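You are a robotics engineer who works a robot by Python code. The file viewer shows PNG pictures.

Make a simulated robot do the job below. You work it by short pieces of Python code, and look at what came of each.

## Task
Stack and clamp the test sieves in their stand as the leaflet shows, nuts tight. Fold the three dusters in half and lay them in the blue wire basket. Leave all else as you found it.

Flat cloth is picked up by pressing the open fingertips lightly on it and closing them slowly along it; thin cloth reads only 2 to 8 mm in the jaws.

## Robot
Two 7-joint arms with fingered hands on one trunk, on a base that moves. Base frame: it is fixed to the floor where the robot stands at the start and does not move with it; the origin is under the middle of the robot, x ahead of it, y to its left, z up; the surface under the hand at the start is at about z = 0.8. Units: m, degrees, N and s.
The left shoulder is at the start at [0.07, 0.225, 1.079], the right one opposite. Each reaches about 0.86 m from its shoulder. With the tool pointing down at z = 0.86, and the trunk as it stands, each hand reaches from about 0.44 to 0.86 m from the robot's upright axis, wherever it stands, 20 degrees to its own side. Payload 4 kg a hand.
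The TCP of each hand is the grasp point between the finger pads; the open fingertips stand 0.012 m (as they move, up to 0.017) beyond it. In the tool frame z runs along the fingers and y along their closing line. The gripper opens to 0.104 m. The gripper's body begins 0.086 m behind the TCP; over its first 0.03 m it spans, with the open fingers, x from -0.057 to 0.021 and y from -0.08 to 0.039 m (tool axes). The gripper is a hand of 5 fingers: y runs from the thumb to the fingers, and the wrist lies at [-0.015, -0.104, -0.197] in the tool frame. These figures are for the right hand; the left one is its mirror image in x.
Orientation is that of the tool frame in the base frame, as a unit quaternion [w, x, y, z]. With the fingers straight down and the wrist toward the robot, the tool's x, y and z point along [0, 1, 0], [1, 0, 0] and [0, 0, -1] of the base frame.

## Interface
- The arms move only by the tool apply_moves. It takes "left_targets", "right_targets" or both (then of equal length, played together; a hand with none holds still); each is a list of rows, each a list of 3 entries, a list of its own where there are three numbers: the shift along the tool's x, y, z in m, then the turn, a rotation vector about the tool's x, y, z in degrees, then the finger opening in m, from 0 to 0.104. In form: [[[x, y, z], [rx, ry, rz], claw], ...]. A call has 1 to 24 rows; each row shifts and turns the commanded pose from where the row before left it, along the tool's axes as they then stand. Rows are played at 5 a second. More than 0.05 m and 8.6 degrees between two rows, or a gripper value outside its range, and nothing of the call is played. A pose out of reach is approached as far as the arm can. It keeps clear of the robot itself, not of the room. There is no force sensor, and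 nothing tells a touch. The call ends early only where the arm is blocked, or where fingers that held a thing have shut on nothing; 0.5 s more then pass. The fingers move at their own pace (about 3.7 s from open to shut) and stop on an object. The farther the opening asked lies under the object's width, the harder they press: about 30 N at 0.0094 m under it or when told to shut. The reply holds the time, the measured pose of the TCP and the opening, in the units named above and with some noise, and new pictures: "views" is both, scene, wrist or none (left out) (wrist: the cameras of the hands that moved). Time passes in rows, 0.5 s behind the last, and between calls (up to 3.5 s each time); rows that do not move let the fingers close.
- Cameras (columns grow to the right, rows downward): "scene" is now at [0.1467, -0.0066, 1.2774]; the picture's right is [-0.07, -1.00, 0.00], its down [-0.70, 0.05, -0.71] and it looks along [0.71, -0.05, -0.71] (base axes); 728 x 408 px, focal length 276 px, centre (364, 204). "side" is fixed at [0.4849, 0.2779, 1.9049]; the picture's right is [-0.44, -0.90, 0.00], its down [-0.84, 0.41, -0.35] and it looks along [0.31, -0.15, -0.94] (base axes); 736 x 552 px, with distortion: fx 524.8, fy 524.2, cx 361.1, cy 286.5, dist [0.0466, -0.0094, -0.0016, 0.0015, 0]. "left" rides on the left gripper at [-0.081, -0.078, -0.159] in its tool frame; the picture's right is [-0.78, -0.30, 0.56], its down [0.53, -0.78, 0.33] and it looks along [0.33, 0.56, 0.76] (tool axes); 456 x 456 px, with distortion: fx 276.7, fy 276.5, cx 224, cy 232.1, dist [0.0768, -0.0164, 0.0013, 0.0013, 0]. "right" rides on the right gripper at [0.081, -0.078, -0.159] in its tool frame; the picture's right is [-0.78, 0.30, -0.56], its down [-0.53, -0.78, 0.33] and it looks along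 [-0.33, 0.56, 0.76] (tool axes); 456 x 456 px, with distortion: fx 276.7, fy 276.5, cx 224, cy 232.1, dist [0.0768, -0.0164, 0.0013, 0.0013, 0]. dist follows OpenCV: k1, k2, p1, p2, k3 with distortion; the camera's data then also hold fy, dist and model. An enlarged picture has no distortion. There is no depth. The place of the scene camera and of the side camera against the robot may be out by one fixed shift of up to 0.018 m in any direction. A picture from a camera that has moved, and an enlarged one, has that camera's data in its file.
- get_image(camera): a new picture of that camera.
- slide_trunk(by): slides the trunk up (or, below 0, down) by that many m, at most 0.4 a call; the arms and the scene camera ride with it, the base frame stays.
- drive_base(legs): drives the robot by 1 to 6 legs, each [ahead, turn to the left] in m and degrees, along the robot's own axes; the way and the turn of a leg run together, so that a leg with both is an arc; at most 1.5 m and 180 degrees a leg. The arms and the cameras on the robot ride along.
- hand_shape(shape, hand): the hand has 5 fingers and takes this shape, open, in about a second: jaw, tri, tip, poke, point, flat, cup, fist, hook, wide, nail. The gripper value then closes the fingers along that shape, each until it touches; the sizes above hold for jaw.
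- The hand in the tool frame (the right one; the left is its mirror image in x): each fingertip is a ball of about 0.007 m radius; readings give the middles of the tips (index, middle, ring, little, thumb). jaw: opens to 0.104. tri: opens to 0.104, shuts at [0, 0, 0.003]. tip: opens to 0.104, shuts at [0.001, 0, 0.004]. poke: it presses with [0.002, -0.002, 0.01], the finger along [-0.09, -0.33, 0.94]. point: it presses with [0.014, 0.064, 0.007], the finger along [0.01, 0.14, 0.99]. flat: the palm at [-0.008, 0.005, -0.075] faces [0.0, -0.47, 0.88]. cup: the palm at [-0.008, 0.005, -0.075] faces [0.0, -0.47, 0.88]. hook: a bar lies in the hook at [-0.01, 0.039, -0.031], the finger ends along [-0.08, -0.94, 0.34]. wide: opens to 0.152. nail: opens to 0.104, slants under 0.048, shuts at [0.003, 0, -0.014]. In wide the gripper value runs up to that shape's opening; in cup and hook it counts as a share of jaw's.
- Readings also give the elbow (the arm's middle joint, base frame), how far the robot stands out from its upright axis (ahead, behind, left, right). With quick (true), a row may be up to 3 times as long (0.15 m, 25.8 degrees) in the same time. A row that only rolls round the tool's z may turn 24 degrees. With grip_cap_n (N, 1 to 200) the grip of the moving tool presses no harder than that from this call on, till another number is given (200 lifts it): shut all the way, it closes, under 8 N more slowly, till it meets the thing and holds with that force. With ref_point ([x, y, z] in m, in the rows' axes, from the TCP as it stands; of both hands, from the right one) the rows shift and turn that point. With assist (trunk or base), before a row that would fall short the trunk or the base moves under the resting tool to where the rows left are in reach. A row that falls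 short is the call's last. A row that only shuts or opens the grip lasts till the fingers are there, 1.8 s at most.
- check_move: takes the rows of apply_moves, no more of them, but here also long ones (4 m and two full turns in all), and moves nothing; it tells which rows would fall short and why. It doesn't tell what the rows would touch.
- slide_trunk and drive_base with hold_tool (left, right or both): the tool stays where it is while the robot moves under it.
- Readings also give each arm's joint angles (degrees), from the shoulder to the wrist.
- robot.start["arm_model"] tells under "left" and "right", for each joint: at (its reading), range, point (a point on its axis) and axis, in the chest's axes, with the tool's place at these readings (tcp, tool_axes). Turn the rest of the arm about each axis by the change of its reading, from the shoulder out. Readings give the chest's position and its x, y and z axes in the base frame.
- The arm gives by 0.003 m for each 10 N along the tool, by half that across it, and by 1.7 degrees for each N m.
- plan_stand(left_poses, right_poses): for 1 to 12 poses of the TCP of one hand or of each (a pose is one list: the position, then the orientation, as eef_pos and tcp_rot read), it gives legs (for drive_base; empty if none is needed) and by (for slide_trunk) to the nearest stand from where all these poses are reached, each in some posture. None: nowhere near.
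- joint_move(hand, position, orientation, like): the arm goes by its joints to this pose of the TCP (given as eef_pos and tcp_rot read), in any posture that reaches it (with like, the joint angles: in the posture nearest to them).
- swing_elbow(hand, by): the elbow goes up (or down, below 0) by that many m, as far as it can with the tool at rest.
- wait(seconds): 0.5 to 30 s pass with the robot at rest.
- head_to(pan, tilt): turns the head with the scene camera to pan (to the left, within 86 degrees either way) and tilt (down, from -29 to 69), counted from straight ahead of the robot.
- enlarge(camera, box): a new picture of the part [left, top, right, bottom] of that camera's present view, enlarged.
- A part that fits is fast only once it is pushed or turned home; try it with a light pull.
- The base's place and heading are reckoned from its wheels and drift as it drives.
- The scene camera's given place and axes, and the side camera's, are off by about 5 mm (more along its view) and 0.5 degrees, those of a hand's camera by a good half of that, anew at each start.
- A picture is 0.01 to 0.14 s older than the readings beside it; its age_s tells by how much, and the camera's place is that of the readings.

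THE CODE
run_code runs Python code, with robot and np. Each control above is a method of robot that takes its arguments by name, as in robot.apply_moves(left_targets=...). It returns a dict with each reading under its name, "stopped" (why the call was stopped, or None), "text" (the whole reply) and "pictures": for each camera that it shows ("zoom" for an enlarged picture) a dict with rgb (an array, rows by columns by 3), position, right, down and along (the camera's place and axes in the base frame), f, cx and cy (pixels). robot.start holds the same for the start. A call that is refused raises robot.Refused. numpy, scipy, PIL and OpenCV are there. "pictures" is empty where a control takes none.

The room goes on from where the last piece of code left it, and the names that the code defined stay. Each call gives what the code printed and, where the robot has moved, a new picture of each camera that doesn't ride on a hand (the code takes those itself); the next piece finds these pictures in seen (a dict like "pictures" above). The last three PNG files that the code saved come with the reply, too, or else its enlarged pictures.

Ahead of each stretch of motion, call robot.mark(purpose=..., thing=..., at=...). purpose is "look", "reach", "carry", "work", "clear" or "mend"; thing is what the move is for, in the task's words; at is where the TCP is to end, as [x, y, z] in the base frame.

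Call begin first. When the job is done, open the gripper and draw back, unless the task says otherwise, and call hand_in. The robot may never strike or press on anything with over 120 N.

Request:
begin()

```text
The code runs in /workdir/runs/start0.
t: 0.0
left_eef_pos: [0.5259, 0.1685, 0.9671]
left_tcp_rot: [-0.001, 0.707, 0.708, -0.001]
left_gripper_width: 0.1037
left_shape: jaw
left_fingertips: [[-0.0061, 0.0582, 0.0026], [0.0113, 0.0596, 0.0042], [0.0284, 0.06, 0.0003], [0.0424, 0.0568, -0.0193], [-0.0005, -0.0594, 0.002]]
left_joint angles: [80.8, 45.9, -62.3, 118.0, 59.3, -96.6, 62.6]
left_elbow: [0.311, 0.45, 1.049]
right_eef_pos: [0.5447, -0.2752, 0.9327]
right_tcp_rot: [0.0, 0.706, 0.708, 0.0]
right_gripper_width: 0.1037
right_shape: jaw
right_fingertips: [[0.0055, 0.0581, 0.0029], [-0.011, 0.0588, 0.0045], [-0.0279, 0.0595, -0.0008], [-0.0429, 0.0566, -0.0194], [-0.0003, -0.0587, 0.0028]]
right_joint angles: [63.3, 57.9, -46.7, 114.7, -122.5, 88.4, -135.2]
right_elbow: [0.244, -0.497, 1.006]
trunk travel left (down, up): [-0.574, 0.366]
robot x, y, heading: [-0.0016, -0.0005, -0.0]
stands out: [0.62, 0.27, 0.52, 0.58]
chest position: [0.0002, -0.0001, 1.0785]
chest axes: [[1.0, 0.0, -0.0002], [0.0, 1.0, 0.0], [0.0002, 0.0, 1.0]]
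head pan, tilt: [-3.8, 44.9]
at 0 s; pictures: scene, side
```

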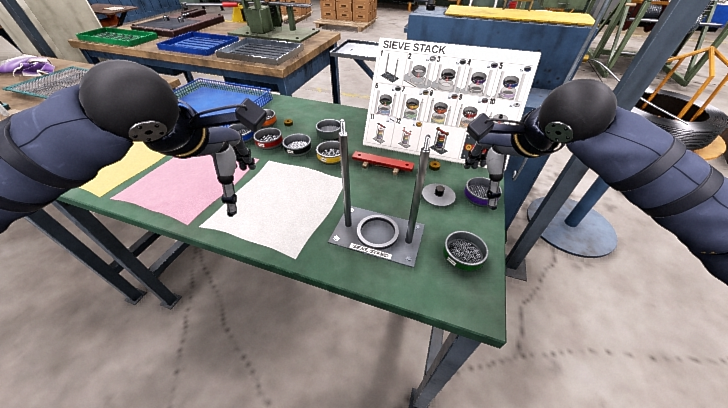

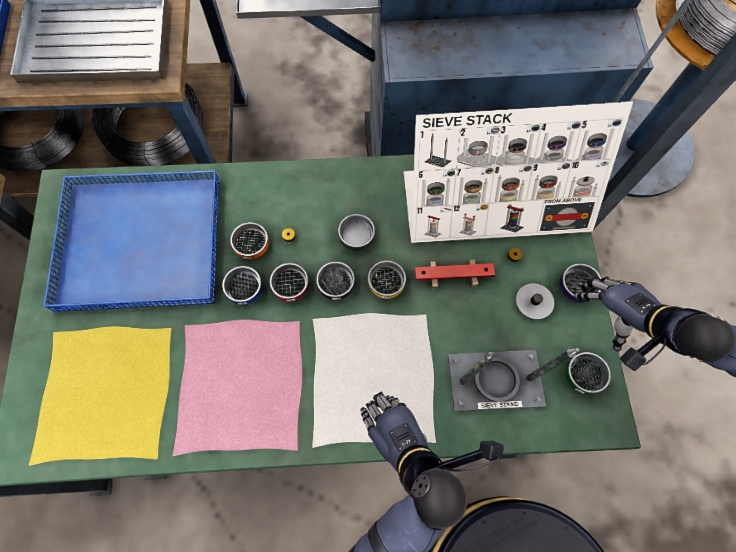

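```python
from PIL import Image
import cv2, json
def save(p,name):
    Image.fromarray(np.asarray(p['rgb']).astype(np.uint8)).save(name)
print(robot.start.keys())
for k,v in robot.start['pictures'].items():
    print(k,{a:b for a,b in v.items() if a!='rgb'})
r=robot.enlarge(camera='scene',box=[360,30,550,175]); save(r['pictures']['zoom'],'a.png'); print(r['text'])
r=robot.enlarge(camera='side',box=[400,95,640,250]); save(r['pictures']['zoom'],'b.png'); print(r['text'])
print(robot.start['arm_model'])
```

```text
dict_keys(['stopped', 'text', 't', 'left_eef_pos', 'left_tcp_rot', 'left_gripper_width', 'left_shape', 'left_fingertips', 'left_joint angles', 'left_elbow', 'right_eef_pos', 'right_tcp_rot', 'right_gripper_width', 'right_shape', 'right_fingertips', 'right_joint angles', 'right_elbow', 'trunk travel left (down, up)', 'robot x, y, heading', 'stands out', 'chest position', 'chest axes', 'head pan, tilt', 'pictures', 'arm_model'])
scene {'position': array([ 0.1467, -0.0066,  1.2774]), 'right': array([-0.0668, -0.9978,  0.    ]), 'down': array([-0.7046,  0.0472, -0.7081]), 'along': array([ 0.7065, -0.0473, -0.7061]), 'f': 275.7, 'cx': 364.0, 'cy': 204.0, 'age_s': 0.04}
right {'position': array([ 0.4672, -0.1943,  1.091 ]), 'right': array([ 0.2962, -0.7755,  0.5575]), 'down': array([-0.7764, -0.5355, -0.3324]), 'along': array([ 0.5563, -0.3344, -0.7607]), 'f': 276.7, 'cx': 224.0, 'cy': 232.1, 'fy': 276.5, 'dist': array([ 0.0768, -0.0164,  0.0013,  0.0013,  0.    ]), 'model': 'radial', 'age_s': 0.045}
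left {'position': array([0.4474, 0.0877, 1.1272]), 'right': array([-0.2958, -0.7769, -0.5558]), 'down': array([-0.7771,  0.5341, -0.3329]), 'along': array([ 0.5555,  0.3334, -0.7617]), 'f': 276.7, 'cx': 224.0, 'cy': 232.1, 'fy': 276.5, 'dist': array([ 0.0768, -0.0164,  0.0013,  0.0013,  0.    ]), 'model': 'radial', 'age_s': 0.05}
side {'position': array([0.4849, 0.2779, 1.9049]), 'right': array([-0.442, -0.897,  0.   ]), 'down': array([-0.8417,  0.4148, -0.3456]), 'along': array([ 0.31  , -0.1528, -0.9384]), 'f': 524.8, 'cx': 361.1, 'cy': 286.5, 'fy': 524.2, 'dist': array([ 0.0466, -0.0094, -0.0016,  0.0015,  0.    ]), 'model': 'radial', 'age_s': 0.047}
2.81 times; it has an f, cx and cy of its own
3.11 times; it has an f, cx and cy of its own
{'left': {'at': [80.83, 45.94, -62.28, 118.03, 59.33, -96.64, 62.58], 'range': [[-66.0, 170.0], [-23.0, 147.0], [-147.0, 147.0], [2.0, 144.0], [-164.0, 164.0], [-115.0, 115.0], [-172.0, 172.0]], 'point': [[0.0698, 0.155, 0.0001], [0.0698, 0.225, 0.0001], [0.1378, 0.2962, -0.0109], [0.3104, 0.4499, -0.0293], [0.3586, 0.3694, 0.0086], [0.4212, 0.1836, 0.0862], [0.4543, 0.1836, 0.0422]], 'axis': [[0.0, -1.0, 0.0], [0.1592, 0.0, 0.9872], [-0.6865, -0.7186, 0.1108], [0.189, -0.3235, -0.9272], [-0.2971, 0.8811, -0.368], [-0.7086, -0.4617, -0.5336], [-0.6014, -0.0004, 0.799]], 'slides': [False, False, False, False, False, False, False], 'tcp': [0.5256, 0.1687, -0.1111], 'tool_axes': [[-0.0014, 1.0, -0.0005], [1.0, 0.0014, -0.0006], [-0.0006, -0.0005, -1.0]]}, 'right': {'at': [63.25, 57.88, -46.7, 114.7, -122.5, 88.4, -135.18], 'range': [[-66.0, 170.0], [-23.0, 147.0], [-147.0, 147.0], [2.0, 144.0], [-164.0, 164.0], [-115.0, 115.0], [-172.0, 172.0]], 'point': [[0.0698, -0.155, 0.0001], [0.0698, -0.225, 0.0001], [0.1168, -0.3088, -0.0236],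 [0.2437, -0.4967, -0.0721], [0.3172, -0.4389, -0.0336], [0.4399, -0.2902, 0.0517], [0.473, -0.2901, 0.0078]], 'axis': [[0.0, -1.0, 0.0], [-0.4499, 0.0, -0.8931], [0.4748, -0.847, -0.2392], [-0.1913, -0.3646, 0.9113], [0.582, 0.7055, 0.4044], [-0.5638, 0.7085, -0.4245], [0.602, 0.0007, -0.7985]], 'slides': [False, False, False, False, False, False, False], 'tcp': [0.5444, -0.2751, -0.1455], 'tool_axes': [[-0.0014, 1.0, -0.0002], [1.0, 0.0014, 0.0003], [0.0003, -0.0002, -1.0]]}}
at 0 s; pictures: a.png, b.png
```

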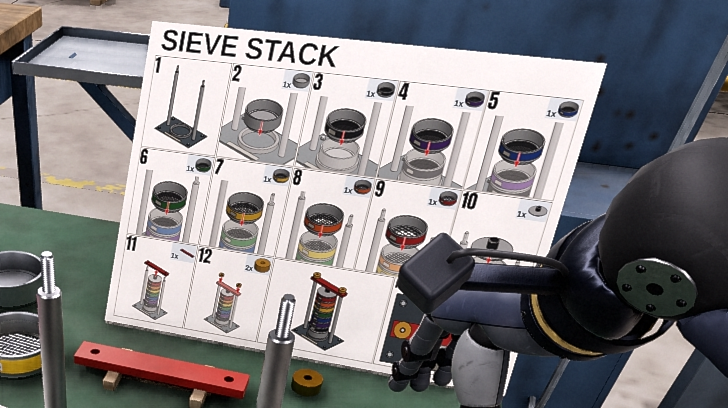

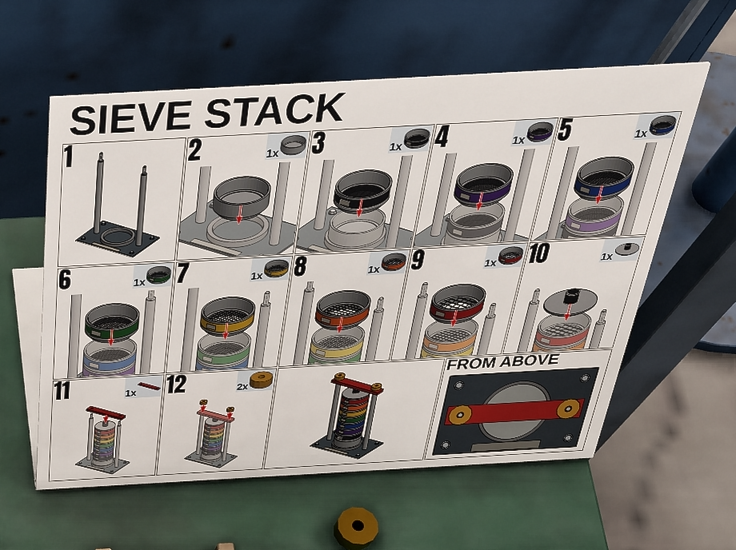

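```python
def zoom(cam,box,name):
    r=robot.enlarge(camera=cam,box=box); p=r['pictures']['zoom']; save(p,name); return p
z1=zoom('side',[415,125,535,210],'a.png')
z2=zoom('side',[505,110,635,205],'b.png')
z3=zoom('side',[410,190,610,245],'c.png')
```

```text
at 0 s; pictures: a.png, b.png, c.png
```

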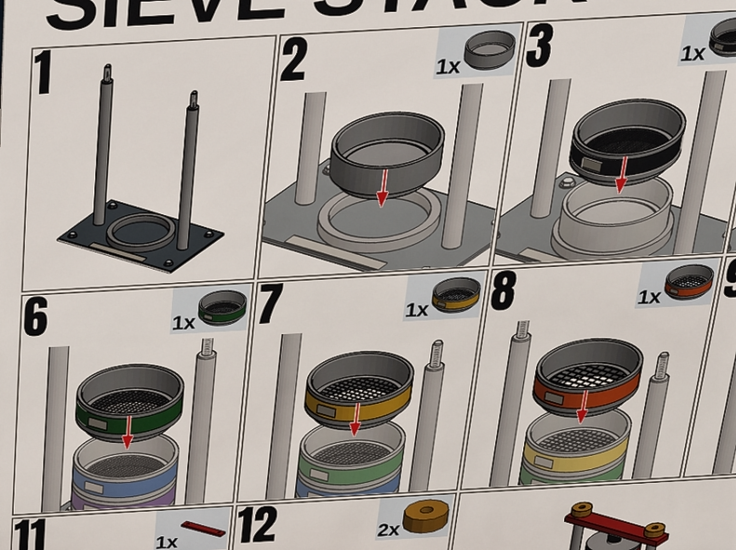

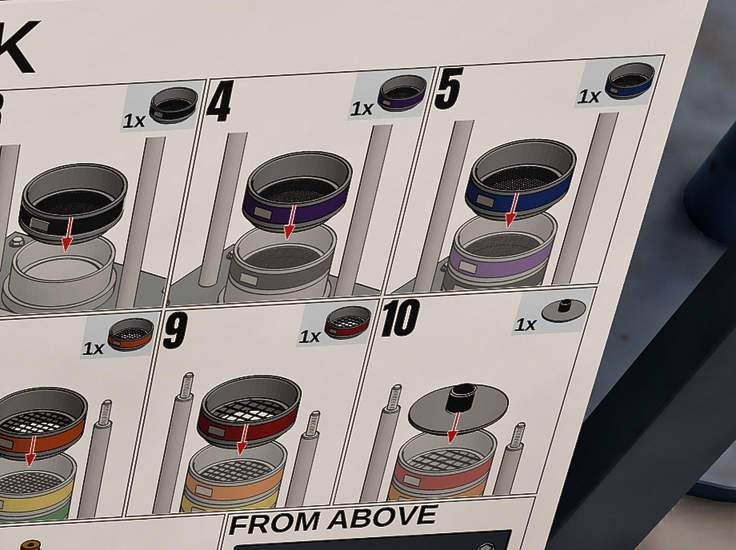

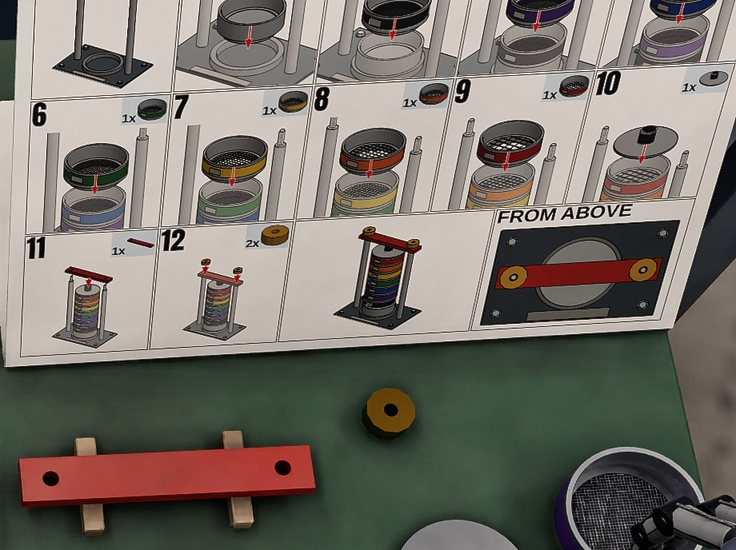

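```python
z4=zoom('side',[210,205,410,315],'a.png')
z5=zoom('side',[400,235,620,330],'b.png')
z6=zoom('side',[440,325,620,425],'c.png')
```

```text
at 0 s; pictures: a.png, b.png, c.png
```

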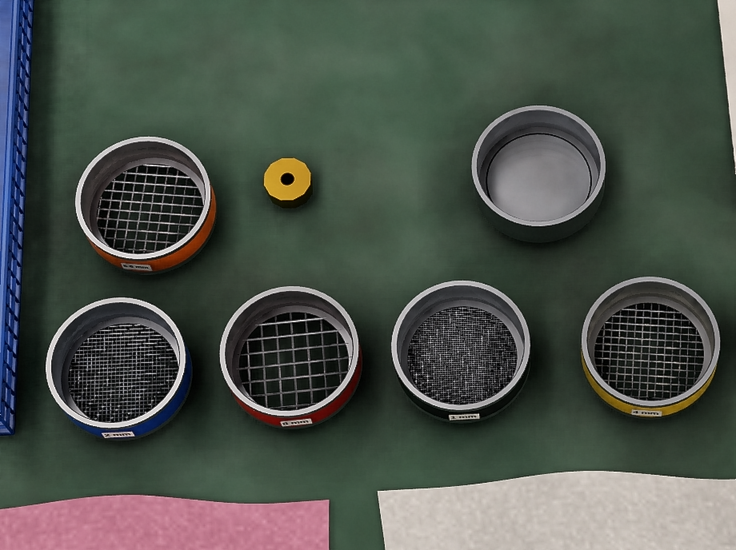

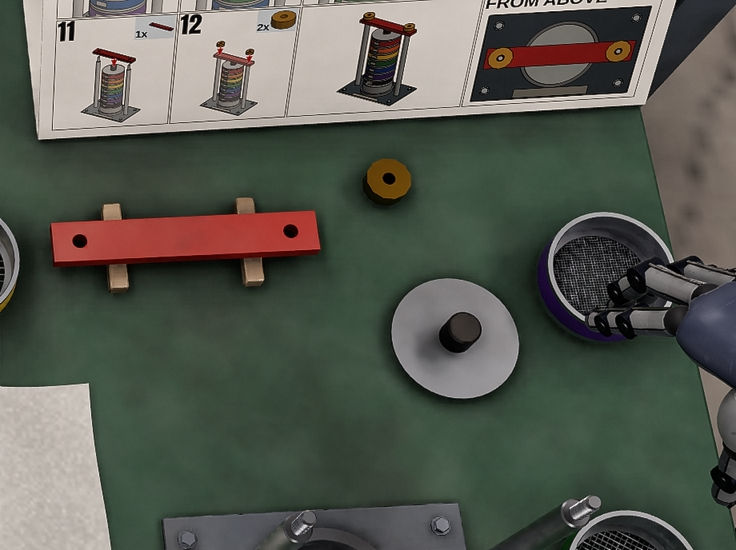

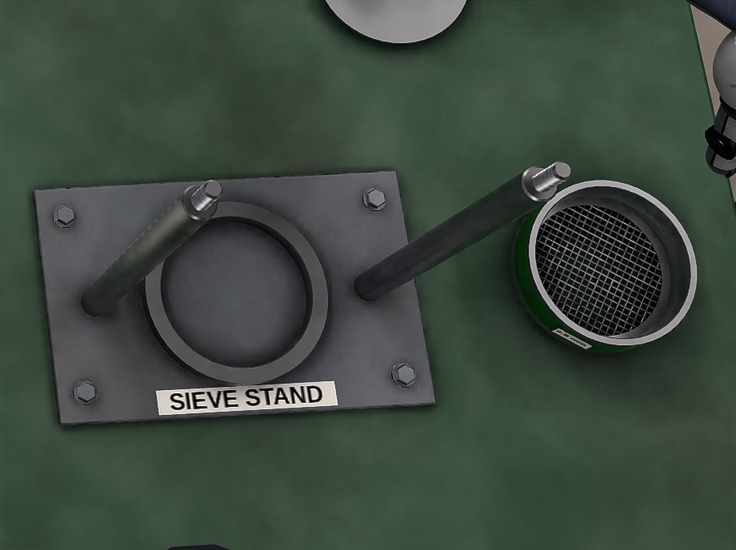

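```python
z7=zoom('scene',[235,100,365,175],'a.png')
z8=zoom('scene',[310,110,520,280],'b.png')
z9=zoom('scene',[400,150,520,280],'c.png')
```

```text
at 0 s; pictures: a.png, b.png, c.png
```

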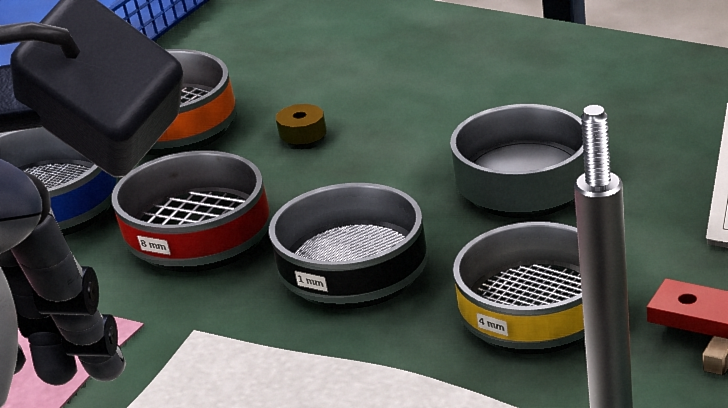

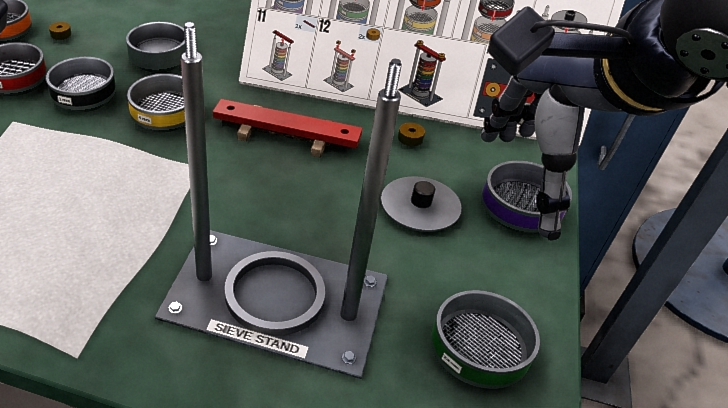

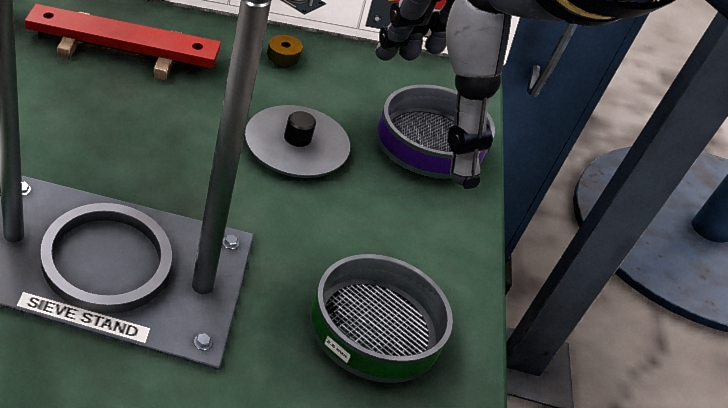

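```python
L0=robot.get_image(camera='left')['pictures']['left']; R0=robot.get_image(camera='right')['pictures']['right']
def up(p,name,s=2):
    im=Image.fromarray(np.asarray(p['rgb']).astype(np.uint8)); im.resize((im.width*s,im.height*s),Image.LANCZOS).save(name)
up(L0,'a.png'); up(R0,'b.png')
print({k:v for k,v in z9.items() if k!='rgb'}, z9['rgb'].shape)
```

```text
{'position': array([ 0.1467, -0.0066,  1.2774]), 'right': array([-0.0668, -0.9978,  0.    ]), 'down': array([-0.7046,  0.0472, -0.7081]), 'along': array([ 0.7065, -0.0473, -0.7061]), 'f': 865.4, 'cx': 62.7, 'cy': 169.5, 'age_s': 0.04} (408, 728, 3)
at 0 s; pictures: a.png, b.png
```

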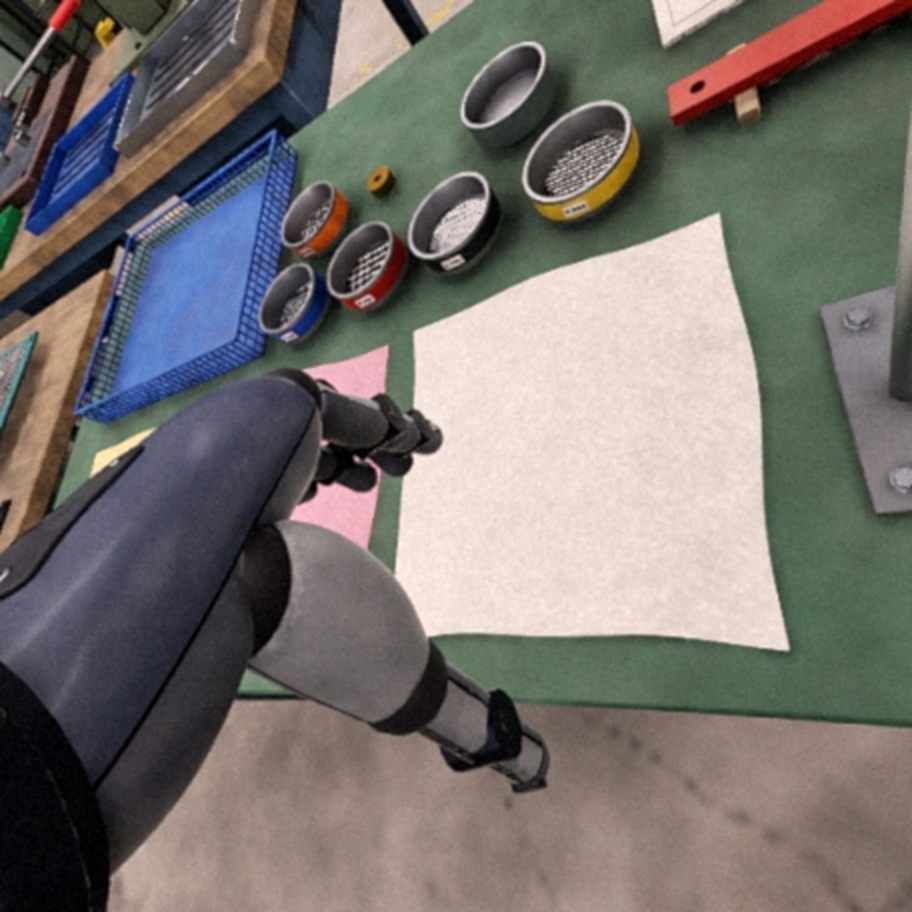

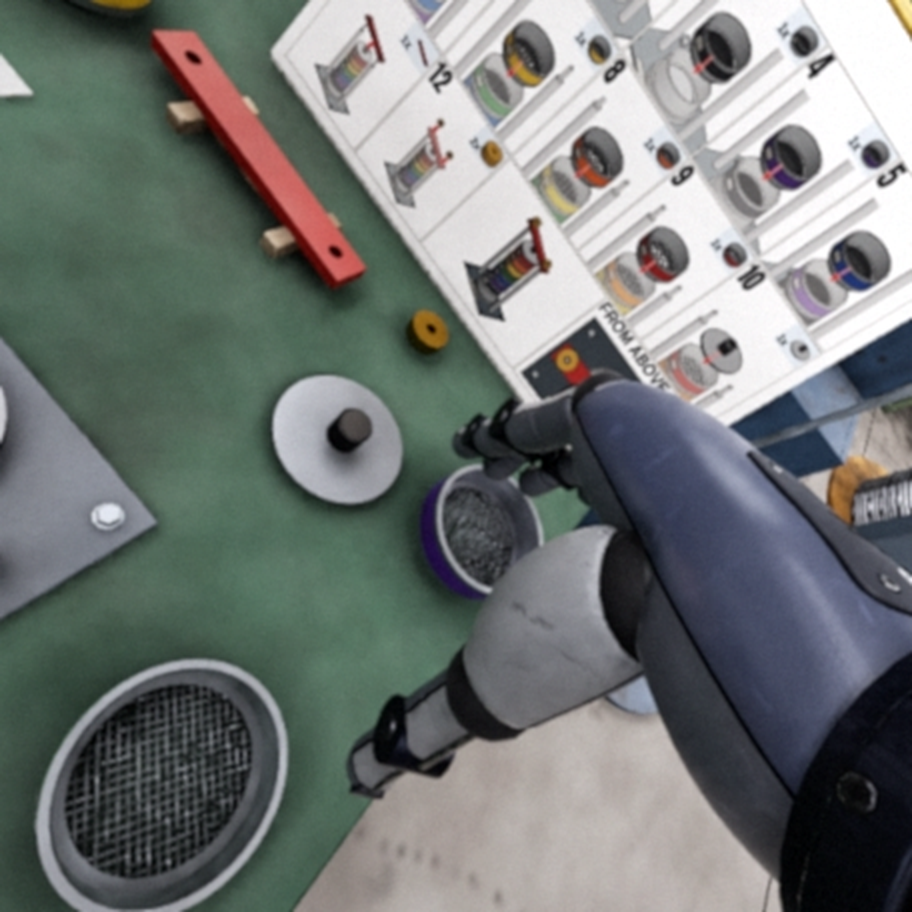

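```python
from scipy.spatial.transform import Rotation as Rot, Slerp
from scipy.optimize import least_squares
np.set_printoptions(precision=4,suppress=True,linewidth=160)
def camR(p):
    M=np.array([p['right'],p['down'],p['along']],float).T
    u,s,vt=np.linalg.svd(M); return u@vt
def K(p): return np.array([[p['f'],0,p['cx']],[0,p.get('fy',p['f']),p['cy']],[0,0,1.]])
def ray(p,uv):
    uv=np.array(uv,float).reshape(-1,1,2)
    n=cv2.undistortPoints(uv,K(p),np.array(p.get('dist',np.zeros(5)),float)).reshape(-1,2)
    d=np.c_[n,np.ones(len(n))]@camR(p).T
    return d/np.linalg.norm(d,axis=1)[:,None]
def proj(p,X):
    X=np.array(X,float).reshape(-1,3); Y=(X-p['position'])@camR(p)
    uv,_=cv2.projectPoints(Y,np.zeros(3),np.zeros(3),K(p),np.array(p.get('dist',np.zeros(5)),float)); return uv.reshape(-1,2)
def onz(p,uv,z):
    d=ray(p,uv); t=(z-p['position'][2])/d[:,2]; return (p['position']+d*t[:,None]).squeeze()
def tri(obs):
    A=np.zeros((3,3)); b=np.zeros(3)
    for p,uv in obs:
        d=ray(p,uv)[0]; M=np.eye(3)-np.outer(d,d); A+=M; b+=M@p['position']
    X=np.linalg.solve(A,b)
    return X,[round(float(np.linalg.norm(np.cross(X-p['position'],ray(p,uv)[0])))*1000,1) for p,uv in obs]
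h=lambda u,v:(u/2,v/2)
pts={
'barL':[(z5,(80,241)),(z8,(231,108)),(L0,h(697,87)),(R0,h(194,56))],
'barR':[(z5,(290.5,231)),(z9,(198,46)),(R0,h(335,252))],
'nutR':[(z5,(389,178.5)),(z9,(286,44)),(R0,h(429,329))],
'nutL':[(z4,(287.5,178.5)),(z7,(300,115)),(L0,h(378,179))],
'knob':[(z5,(464,328)),(z9,(301,120)),(R0,h(353,426))],
'clothFR':[(z5,(89,383)),(L0,h(720,213)),(R0,h(33,95))],
'clothFL':[(z4,(378,491)),(z7,(194,330)),(L0,h(414,331))],
'pinkFR':[(z4,(329,500)),(z7,(144,322)),(L0,h(389,346))],
'boltBR':[(z6,(374,198)),(z9,(231,241)),(R0,h(107,516))],
'plateBR':[(z6,(396,171)),(z9,(254,233)),(R0,h(157,522))],
'boltBL':[(z6,(64,215)),(z8,(212,239)),(L0,h(858,318))],
'boltFL':[(z6,(85,392)),(z8,(175,306)),(L0,h(903,479))],
'postL':[(z6,(212,188)),(z7,(594,109))],
'postR':[(z6,(562,170)),(z8,(396,62))],
}
for k,v in pts.items(): print(k,*tri(v))
```

```text
barL [ 0.8186 -0.0465  0.8115] [6.8, 8.1, 7.5, 7.8]
barR [ 0.765  -0.1757  0.8059] [5.7, 5.9, 9.4]
nutR [ 0.7678 -0.2573  0.8024] [5.4, 5.8, 9.9]
nutL [1.0369 0.1905 0.8111] [2.6, 5.2, 7.7]
knob [ 0.654  -0.2399  0.8108] [5.0, 6.5, 9.6]
clothFR [ 0.7347 -0.0123  0.7881] [8.2, 5.7, 3.1]
clothFL [0.832  0.2239 0.795 ] [2.3, 5.8, 8.0]
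pinkFR [0.84   0.2527 0.7947] [2.0, 4.9, 6.9]
boltBR [ 0.5522 -0.1644  0.7829] [3.9, 6.4, 7.0]
plateBR [ 0.5598 -0.1836  0.7823] [4.6, 6.2, 7.5]
boltBL [ 0.6095 -0.0114  0.8022] [4.4, 4.8, 8.4]
boltFL [0.5276 0.0243 0.8007] [3.4, 5.2, 8.2]
postL [0.5651 0.0008 1.0559] [0.3, 0.3]
postR [ 0.51   -0.129   1.0543] [0.2, 0.2]
at 0 s; pictures: none, as the robot has not moved
```

```python
from PIL import ImageDraw
SZ={'scene':(728,408),'side':(736,552),'left':(456,456),'right':(456,456)}
def zat(cam,uv,k=6):
    W,H=SZ[cam]; w,hh=W/k,H/k
    x0=float(np.clip(uv[0]-w/2,0,W-w)); y0=float(np.clip(uv[1]-hh/2,0,H-hh))
    return robot.enlarge(camera=cam,box=[int(round(x0)),int(round(y0)),int(round(x0+w)),int(round(y0+hh))])['pictures']['zoom']
S0=robot.start['pictures']['scene']; D0=robot.start['pictures']['side']
full={'scene':S0,'side':D0,'left':L0,'right':R0}
def camname(p):
    return min(full,key=lambda c:np.linalg.norm(full[c]['position']-p['position']))
def montage(tiles,name,n=6,s=2,hw=40):
    rows=(len(tiles)+n-1)//n; T=2*hw*s
    im=Image.new('RGB',(n*T,rows*T)); 
    for i,(lab,p,uv) in enumerate(tiles):
        M=np.array([[1/s,0,uv[0]-hw+0.5/s-0.5],[0,1/s,uv[1]-hw+0.5/s-0.5]])
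        c=cv2.warpAffine(np.asarray(p['rgb']).astype(np.uint8),M,(T,T),flags=cv2.INTER_CUBIC|cv2.WARP_INVERSE_MAP)
        t=Image.fromarray(c); d=ImageDraw.Draw(t); m=T/2-0.5
        for a,b in((-12,-3),(3,12)):
            d.line([m+a,m,m+b,m],fill=(0,255,255)); d.line([m,m+a,m,m+b],fill=(0,255,255))
        d.text((2,2),f'{i} {lab}',fill=(255,255,0)); d.rectangle([0,0,T-1,T-1],outline=(0,0,0))
        im.paste(t,((i%n)*T,(i//n)*T))
    im.save(name)
tiles=[]
for k,v in pts.items():
    for p,uv in v:
        c=camname(p); X=p['position']+ray(p,uv)[0]
        z=zat(c,proj(full[c],X)[0],6 if c in('scene','side') else 5)
        tiles.append([k+' '+c,z,proj(z,X)[0]])
montage(tiles[:20],'a.png',n=5,s=3,hw=32); montage(tiles[20:],'b.png',n=5,s=3,hw=32)
print(len(tiles), tiles[2][1]['rgb'].shape)
```

```text
41 (456, 456, 3)
at 0 s; pictures: a.png, b.png
```

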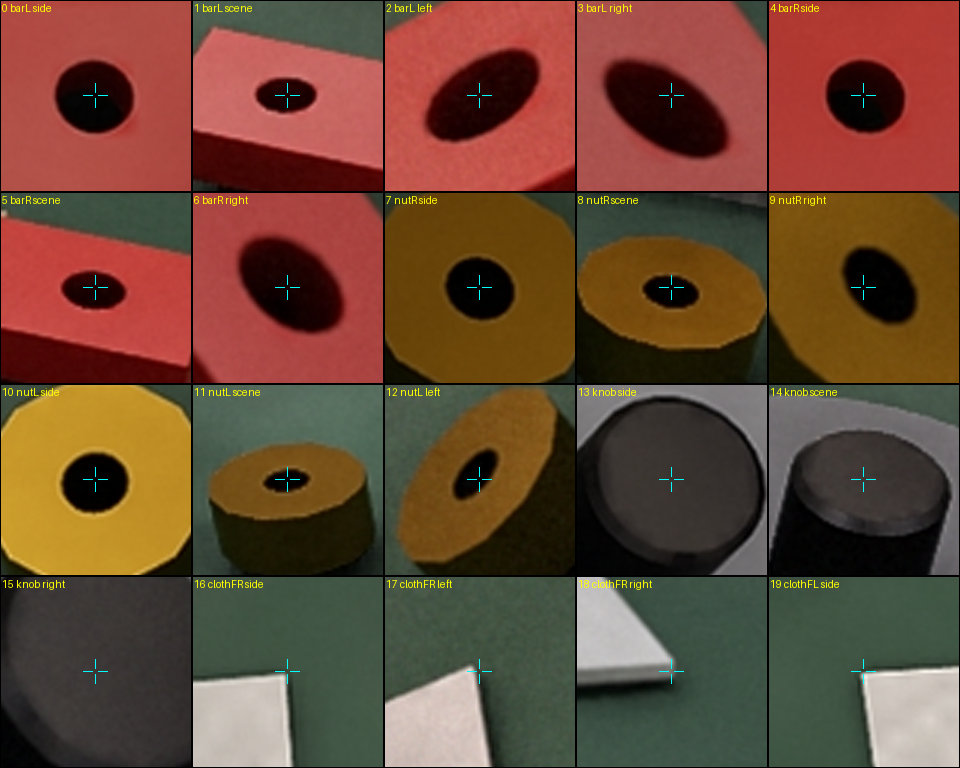

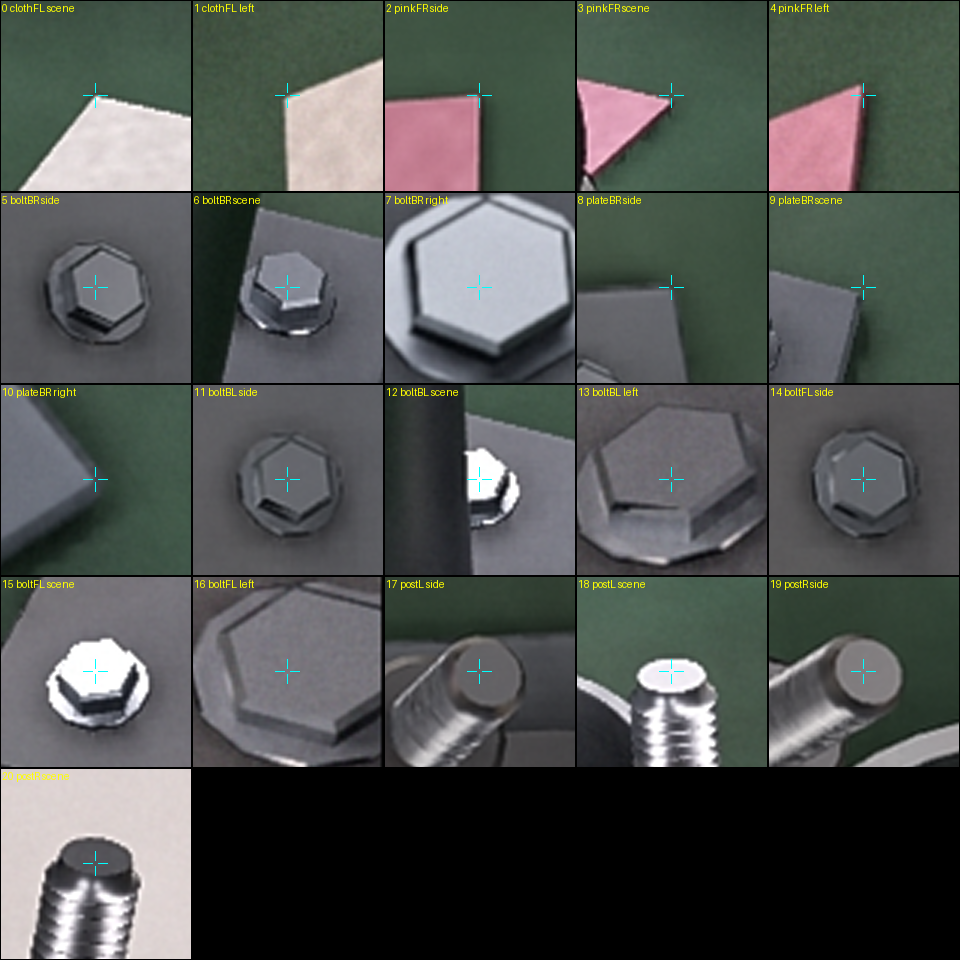

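```python
offs=[(-1,1),(-1.5,-.5),(3.5,-.5),(-5.5,13.5),(2.5,.5),(-1.5,2.5),(3.5,-3.5),(.5,.5),(-.5,4.5),(16.5,-2.5),(-.5,2.5),(-.5,1.5),(-3.5,-5.5),(7.5,-3.5),(9.5,-4.5),None,(-1.5,3.5),(-7.5,-5.5),(2.5,-9.5),(-1.5,1.5),
(.5,.5),(-1.5,3.5),(-.5,1.5),(-.5,6.5),(-3.5,-10.5),(12.5,-3.5),(4.5,-9.5),(11.5,-15.5),(.5,.5),(-5.5,6.5),(5,6),(7.5,-3.5),None,(1.5,-23),(7.5,-2.5),(2.5,-4.5),None,(10.5,4.5),(-.5,4.5),(6.5,3.5),(.5,-6.5)]
meta=lambda p:{k:v for k,v in p.items() if k!='rgb'}
OBS=[]
for (lab,z,uv),o in zip(tiles,offs):
    if o is None: continue
    n,c=lab.split(); OBS.append(dict(pt=n,cam=c,p=meta(z),uv=uv+np.array(o)/3,ep=0))
def corr(p,cam,C,ep=0):
    q=dict(p); R=camR(p); c=C[cam]
    pos=np.array(p['position'])+R@c[:3]; R=R@Rot.from_rotvec(c[3:]).as_matrix()
    if cam in('scene','side'): pos=pos+C['shift']
    if cam!='side' and ep>0:
        e=C['ep%d'%ep]; Rz=Rot.from_rotvec([0,0,e[2]]).as_matrix(); pos=Rz@pos+[e[0],e[1],0]; R=Rz@R
    q['position']=pos; q['right'],q['down'],q['along']=R.T; return q
def pin(q,X):
    Y=(np.asarray(X).reshape(-1,3)-q['position'])@np.array([q['right'],q['down'],q['along']]).T
    return np.c_[q['f']*Y[:,0]/Y[:,2]+q['cx'],q['f']*Y[:,1]/Y[:,2]+q['cy']]
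names=sorted({o['pt'] for o in OBS})
X0={n:tri([(o['p'],o['uv']) for o in OBS if o['pt']==n])[0] for n in names}
def unpack(x):
    C={c:x[6*i:6*i+6] for i,c in enumerate(['scene','side','left','right'])}; C['shift']=x[24:27]
    return C,{n:x[27+3*i:30+3*i] for i,n in enumerate(names)}
def res(x):
    C,P=unpack(x); r=[]
    for o in OBS:
        q=corr(o['p'],o['cam'],C); r+=list((pin(q,P[o['pt']])[0]-o['uv'])/(q['f']*0.0005))
    for c in('scene','side'): r+=list(C[c][:3]/[.003,.003,.005])+list(C[c][3:]/np.radians(.35))
    for c in('left','right'): r+=list(C[c][:3]/[.0017,.0017,.003])+list(C[c][3:]/np.radians(.2))
    r+=list(C['shift']/.01)
    for a,b in(('barL','barR'),('nutL','nutR'),('clothFR','clothFL'),('pinkFR','clothFL'),('boltBL','boltBR'),('boltFL','boltBR'),('postL','postR')): r.append((P[a][2]-P[b][2])/.0004)
    return np.array(r)
s=least_squares(res,np.r_[np.zeros(27),np.concatenate([X0[n] for n in names])],x_scale=.01)
C,P=unpack(s.x); print(s.cost); print(C)
cov=np.linalg.inv(s.jac.T@s.jac); sd=np.sqrt(np.diag(cov))
for i,n in enumerate(names): print(n,P[n],sd[27+3*i:30+3*i])
print(np.round(s.fun[:2*len(OBS)],1))
```

```text
6.023093133650773
{'scene': array([ 0.0012,  0.0002,  0.0027,  0.0004,  0.0022, -0.0007]), 'side': array([-0.0001, -0.    , -0.0042,  0.0006, -0.0001,  0.0002]), 'left': array([0.0012, 0.0002, 0.0002, 0.0006, 0.0005, 0.0025]), 'right': array([-0.0004, -0.0012, -0.0018,  0.0039, -0.0034,  0.0024]), 'shift': array([ 0.0002, -0.0113,  0.0066])}
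barL [ 0.8153 -0.0526  0.8177] [0.0031 0.0016 0.003 ]
barR [ 0.7596 -0.1816  0.8178] [0.0028 0.0017 0.0031]
boltBL [ 0.611  -0.0211  0.8042] [0.0021 0.0015 0.0031]
boltBR [ 0.5474 -0.1698  0.8043] [0.0018 0.0016 0.0031]
boltFL [0.528  0.0145 0.8042] [0.0018 0.0016 0.0031]
clothFL [0.8328 0.215  0.7973] [0.0032 0.0023 0.0031]
clothFR [ 0.7307 -0.0154  0.7973] [0.0026 0.0015 0.0031]
knob [ 0.6499 -0.2454  0.8251] [0.0023 0.002  0.0031]
nutL [1.0407 0.1816 0.8117] [0.0047 0.0024 0.0033]
nutR [ 0.7649 -0.2635  0.8118] [0.003  0.0021 0.0032]
pinkFR [0.8408 0.2435 0.7973] [0.0033 0.0025 0.0031]
plateBR [ 0.5552 -0.1885  0.7992] [0.0019 0.0017 0.0032]
postL [ 0.5643 -0.0124  1.0615] [0.0019 0.0015 0.0021]
postR [ 0.509  -0.1416  1.0616] [0.0018 0.0015 0.0021]
[ 0.2 -0.2  0.4  0.1  0.1  0.2  0.  -0.3 -0.3 -0.1 -0.3  0.   0.1  0.2 -0.1 -0.4 -0.1 -0.2 -0.1  0.2  0.3  0.1 -0.1 -0.  -0.1 -0.1  0.1 -0.  -0.   0.  -0.2
 -0.4  0.1  0.1 -0.1 -0.  -0.   0.3  0.1  0.4 -0.2 -0.3  0.  -0.1 -0.1 -0.3  0.2  0.2 -0.1  0.5 -0.7 -0.3  0.2  0.2 -0.1  0.   0.9  0.4 -0.2 -0.4  0.2  0.2
 -0.1 -0.  -0.1  0.3  0.1 -0.1 -0.   0.1  0.  -0.1  0.2 -0.2 -0.1  0.1]
at 0 s; pictures: none, as the robot has not moved
```

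```python
def cz(cam,X,k=6,ep=0):
    f=robot.get_image(camera=cam)['pictures'][cam] if cam!='side' else D0
    uv=proj(corr(f,cam,C,ep),X)[0]
    z=zat(cam,uv,k); q=corr(z,cam,C,ep); q['raw']=meta(z); q['cam']=cam; q['ep']=ep; return q
def sheet(ps,name,n=2):
    W=max(p['rgb'].shape[1] for p in ps); H=max(p['rgb'].shape[0] for p in ps)
    im=Image.new('RGB',(W*min(n,len(ps)),H*((len(ps)+n-1)//n)))
    for i,p in enumerate(ps): im.paste(Image.fromarray(np.asarray(p['rgb']).astype(np.uint8)),((i%n)*W,(i//n)*H))
    im.save(name)
rough={'pan':(z4,(538.5,165)),'orange':(z4,(143.5,198)),'blue':(z4,(116,363)),'red':(z4,(290,352)),'black':(z4,(460,344)),'yellow':(z4,(651,341)),'green':(z6,(612,263)),'purple':(z5,(612,271))}
SV={k:onz(corr(p,'side',C),uv,0.828) for k,(p,uv) in rough.items()}
print(SV)
a=[cz('left',SV['yellow']-[0,0,.015],5),cz('left',SV['pan']-[0,0,.015],5),cz('left',SV['black']-[0,0,.015],5),cz('right',SV['purple']-[0,0,.015],5),cz('right',P['knob']-[0,0,.015],5),cz('right',P['nutR'],6)]
sheet(a,'a.png',3)
b=[cz('scene',[.537,-.077,.8]),cz('scene',SV['green']-[0,0,.015]),cz('scene',P['postR']-[0,0,.02]),cz('scene',SV['yellow']-[0,0,.015])]
sheet(b,'b.png',2)
```

```text
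{'pan': array([0.9722, 0.0387, 0.828 ]), 'orange': array([1.0601, 0.2682, 0.828 ]), 'blue': array([0.9659, 0.324 , 0.828 ]), 'red': array([0.9262, 0.2275, 0.828 ]), 'black': array([0.8857, 0.1336, 0.828 ]), 'yellow': array([0.8365, 0.0296, 0.828 ]), 'green': array([ 0.4657, -0.2482,  0.828 ]), 'purple': array([ 0.64  , -0.3511,  0.828 ])}
at 0 s; pictures: a.png, b.png
```

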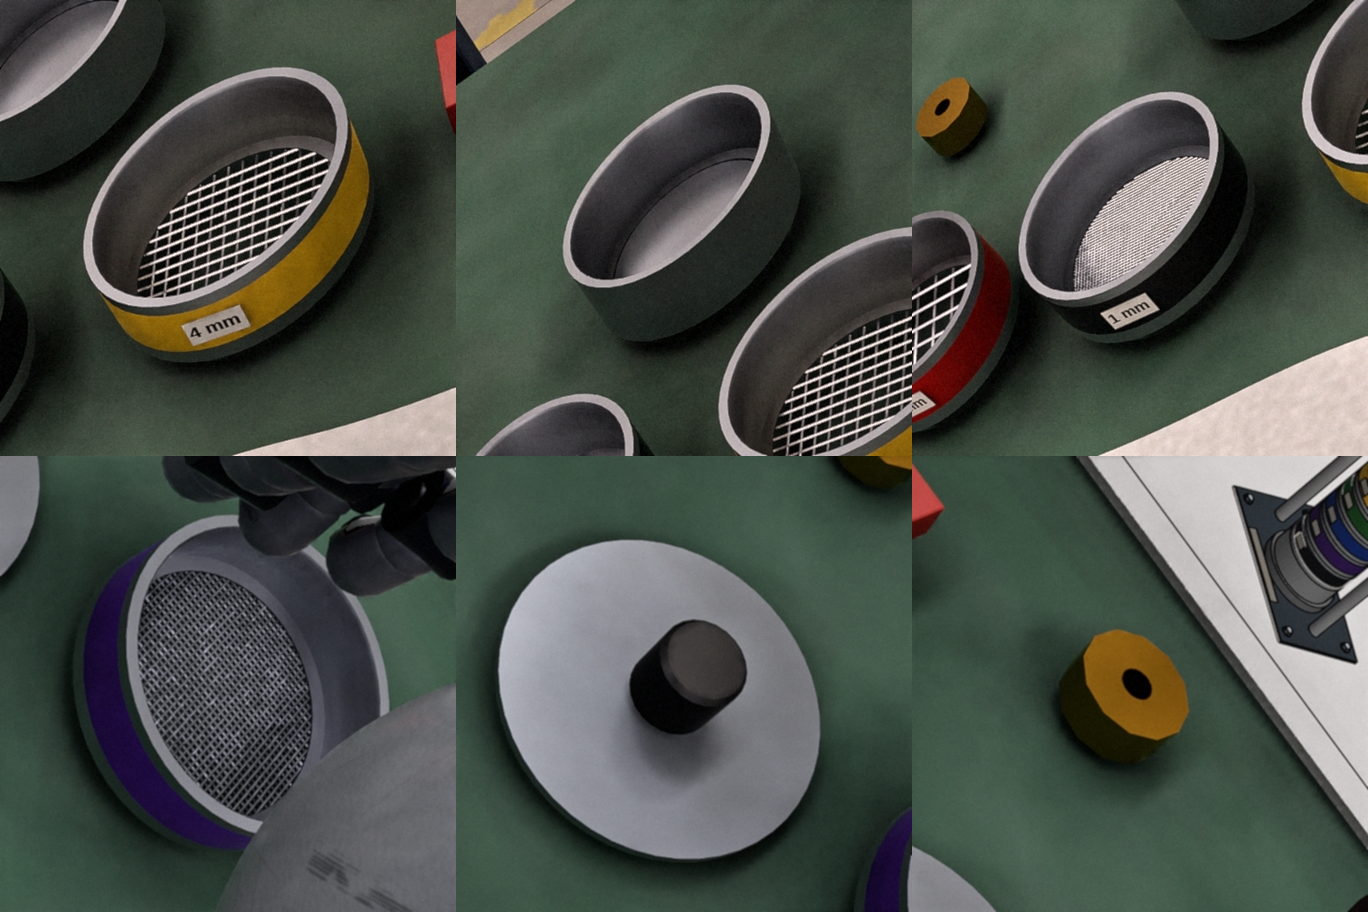

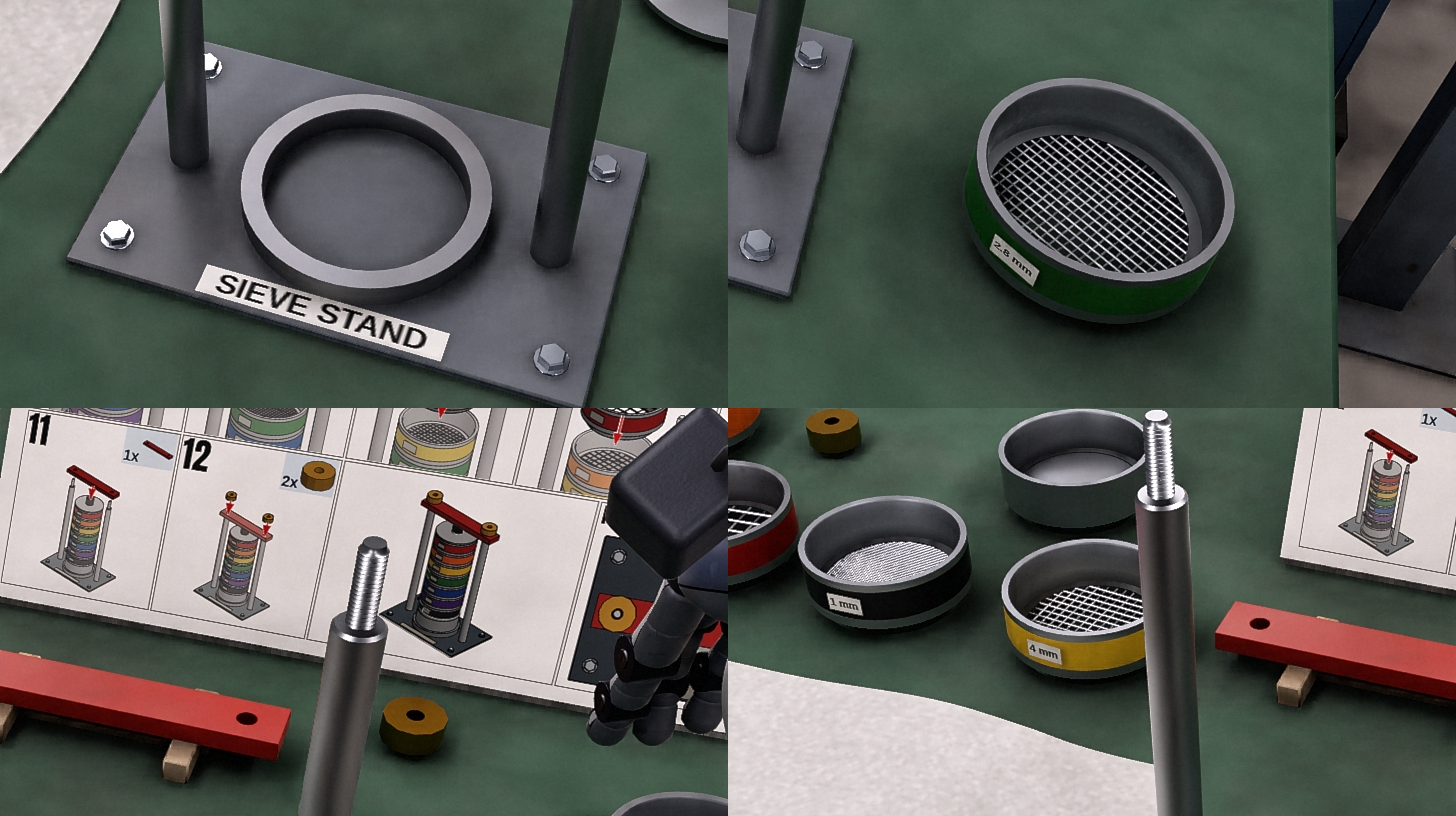

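```python
from scipy.ndimage import map_coordinates, gaussian_filter
def circ(c,r,n=90,a=None):
    a=np.linspace(0,2*np.pi,n,endpoint=False) if a is None else np.asarray(a)
    return np.array(c)+r*np.c_[np.cos(a),np.sin(a),0*a]
def gray(q):
    if 'g' not in q: q['g']=gaussian_filter(np.asarray(q['rgb']).astype(float).min(2),0.8)
    return q['g']
def edges(q,c,r,pol=-1,w=0.003,n=120,thr=3,a=None):
    # pol=-1: darker outward
    g=gray(q); U=pin(q,circ(c,r,n,a)); 
    aa=np.linspace(0,2*np.pi,n,endpoint=False) if a is None else np.asarray(a)
    T=pin(q,circ(c,r,a=aa+0.01))-U; N=np.c_[T[:,1],-T[:,0]]; N/=np.linalg.norm(N,axis=1)[:,None]
    if np.mean(np.sum(N*(U-pin(q,c)),1))<0: N=-N
    wp=w*q['f']/np.linalg.norm(np.array(c)-q['position']); t=np.arange(-wp,wp+.01,.25); out=[]
    for u,nn in zip(U,N):
        s=u+t[:,None]*nn
        if s.min()<2 or s[:,0].max()>g.shape[1]-2 or s[:,1].max()>g.shape[0]-2: continue
        v=map_coordinates(g,[s[:,1]-.5,s[:,0]-.5],order=1); d=np.gradient(v,.25); d=pol*d if pol else abs(d)
        i=np.argmax(d)
        if d[i]>thr and 0<i<len(t)-1:
            j=slice(max(i-4,0),i+5); ww=np.clip(d[j]-.6*d[i],0,None); out.append(u+nn*(t[j]@ww/ww.sum()))
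    return np.array(out).reshape(-1,2)
def cres(q,E,c,r):
    # distance of edge rays from the circle, in metres across the view
    if len(E)==0: return np.zeros(0)
    M=np.array([q['right'],q['down'],q['along']]); d=np.c_[(E[:,0]-q['cx'])/q['f'],(E[:,1]-q['cy'])/q['f'],np.ones(len(E))]@M
    d/=np.linalg.norm(d,axis=1)[:,None]
    X=q['position']+d*((c[2]-q['position'][2])/d[:,2])[:,None]; v=X-c; rr=np.linalg.norm(v,axis=1); e=v/rr[:,None]
    k=np.sum(e*d,1)/d[:,2]
    return (rr-r)/np.sqrt(1+k*k)
def fitc(qs,c,r,fixz=False,fixr=False,ws=(0.004,0.002,0.001),pol=-1,a=None,ret=False):
    c=np.array(c,float)
    for w in ws:
        Es=[edges(q,c,r,pol,w,a=a) for q in qs]
        def f(x):
            return np.concatenate([cres(q,E,x[:3],x[3]) for q,E in zip(qs,Es)]+[[(x[2]-c[2])*(100 if fixz else 1e-3),(x[3]-r)*(100 if fixr else 1e-3)]])*1000
        s=least_squares(f,np.r_[c,r],loss='cauchy',f_scale=0.3,x_scale=.001); c,r=s.x[:3],s.x[3]
    inl=[(int((abs(cres(q,E,c,r))<.0004).sum()),len(E)) for q,E in zip(qs,Es)]
    return (c,r,inl,Es) if ret else (c,r,inl)
def draw(q,circles=(),points=(),lines=()):
    im=np.asarray(q['rgb']).astype(np.uint8).copy()
    for c,r in circles:
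        for u in pin(q,circ(c,r,72)): cv2.circle(im,(int((u[0]-.5)*16),int((u[1]-.5)*16)),12,(0,255,255),-1,cv2.LINE_AA,4)
    for X in points:
        u=pin(q,X)[0]; cv2.circle(im,(int((u[0]-.5)*16),int((u[1]-.5)*16)),32,(255,0,255),-1,cv2.LINE_AA,4)
    for A,B in lines:
        for u in pin(q,np.linspace(A,B,40)): cv2.circle(im,(int((u[0]-.5)*16),int((u[1]-.5)*16)),12,(255,255,0),-1,cv2.LINE_AA,4)
    return {'rgb':im}
Q={}
for k,cams in dict(pan='side scene left',yellow='side scene left',black='side scene left',red='side scene left',orange='side scene left',blue='side scene left',green='side scene right',purple='side scene right').items():
    Q[k]=[cz(c,SV[k],6 if c in('side','scene') else (2.5 if k=='green' else 4)) for c in cams.split()]
    c,r,inl=fitc(Q[k][:1],SV[k],0.04,fixz=True)
    c,r,inl=fitc(Q[k],c,r,ws=(.004,.003,.0015,.001)); print(k,c,round(r,4),inl); SV[k]=c
```

```text
pan [0.9718 0.0388 0.829 ] 0.0418 [(120, 120), (102, 105), (120, 120)]
yellow [0.8364 0.0299 0.8291] 0.0418 [(120, 120), (86, 88), (120, 120)]
black [0.8848 0.1336 0.829 ] 0.0418 [(120, 120), (120, 120), (120, 120)]
red [0.927  0.2276 0.829 ] 0.0418 [(120, 120), (120, 120), (120, 120)]
orange [1.0604 0.2682 0.8287] 0.0418 [(120, 120), (52, 52), (120, 120)]
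blue [0.9663 0.324  0.8287] 0.0418 [(120, 120), (28, 30), (120, 120)]
green [ 0.466  -0.2485  0.8289] 0.0418 [(120, 120), (120, 120), (108, 108)]
purple [ 0.6395 -0.3508  0.8292] 0.0418 [(83, 90), (88, 94), (76, 76)]
at 0 s; pictures: 111_zoom.png, 113_zoom.png, 115_zoom.png
```

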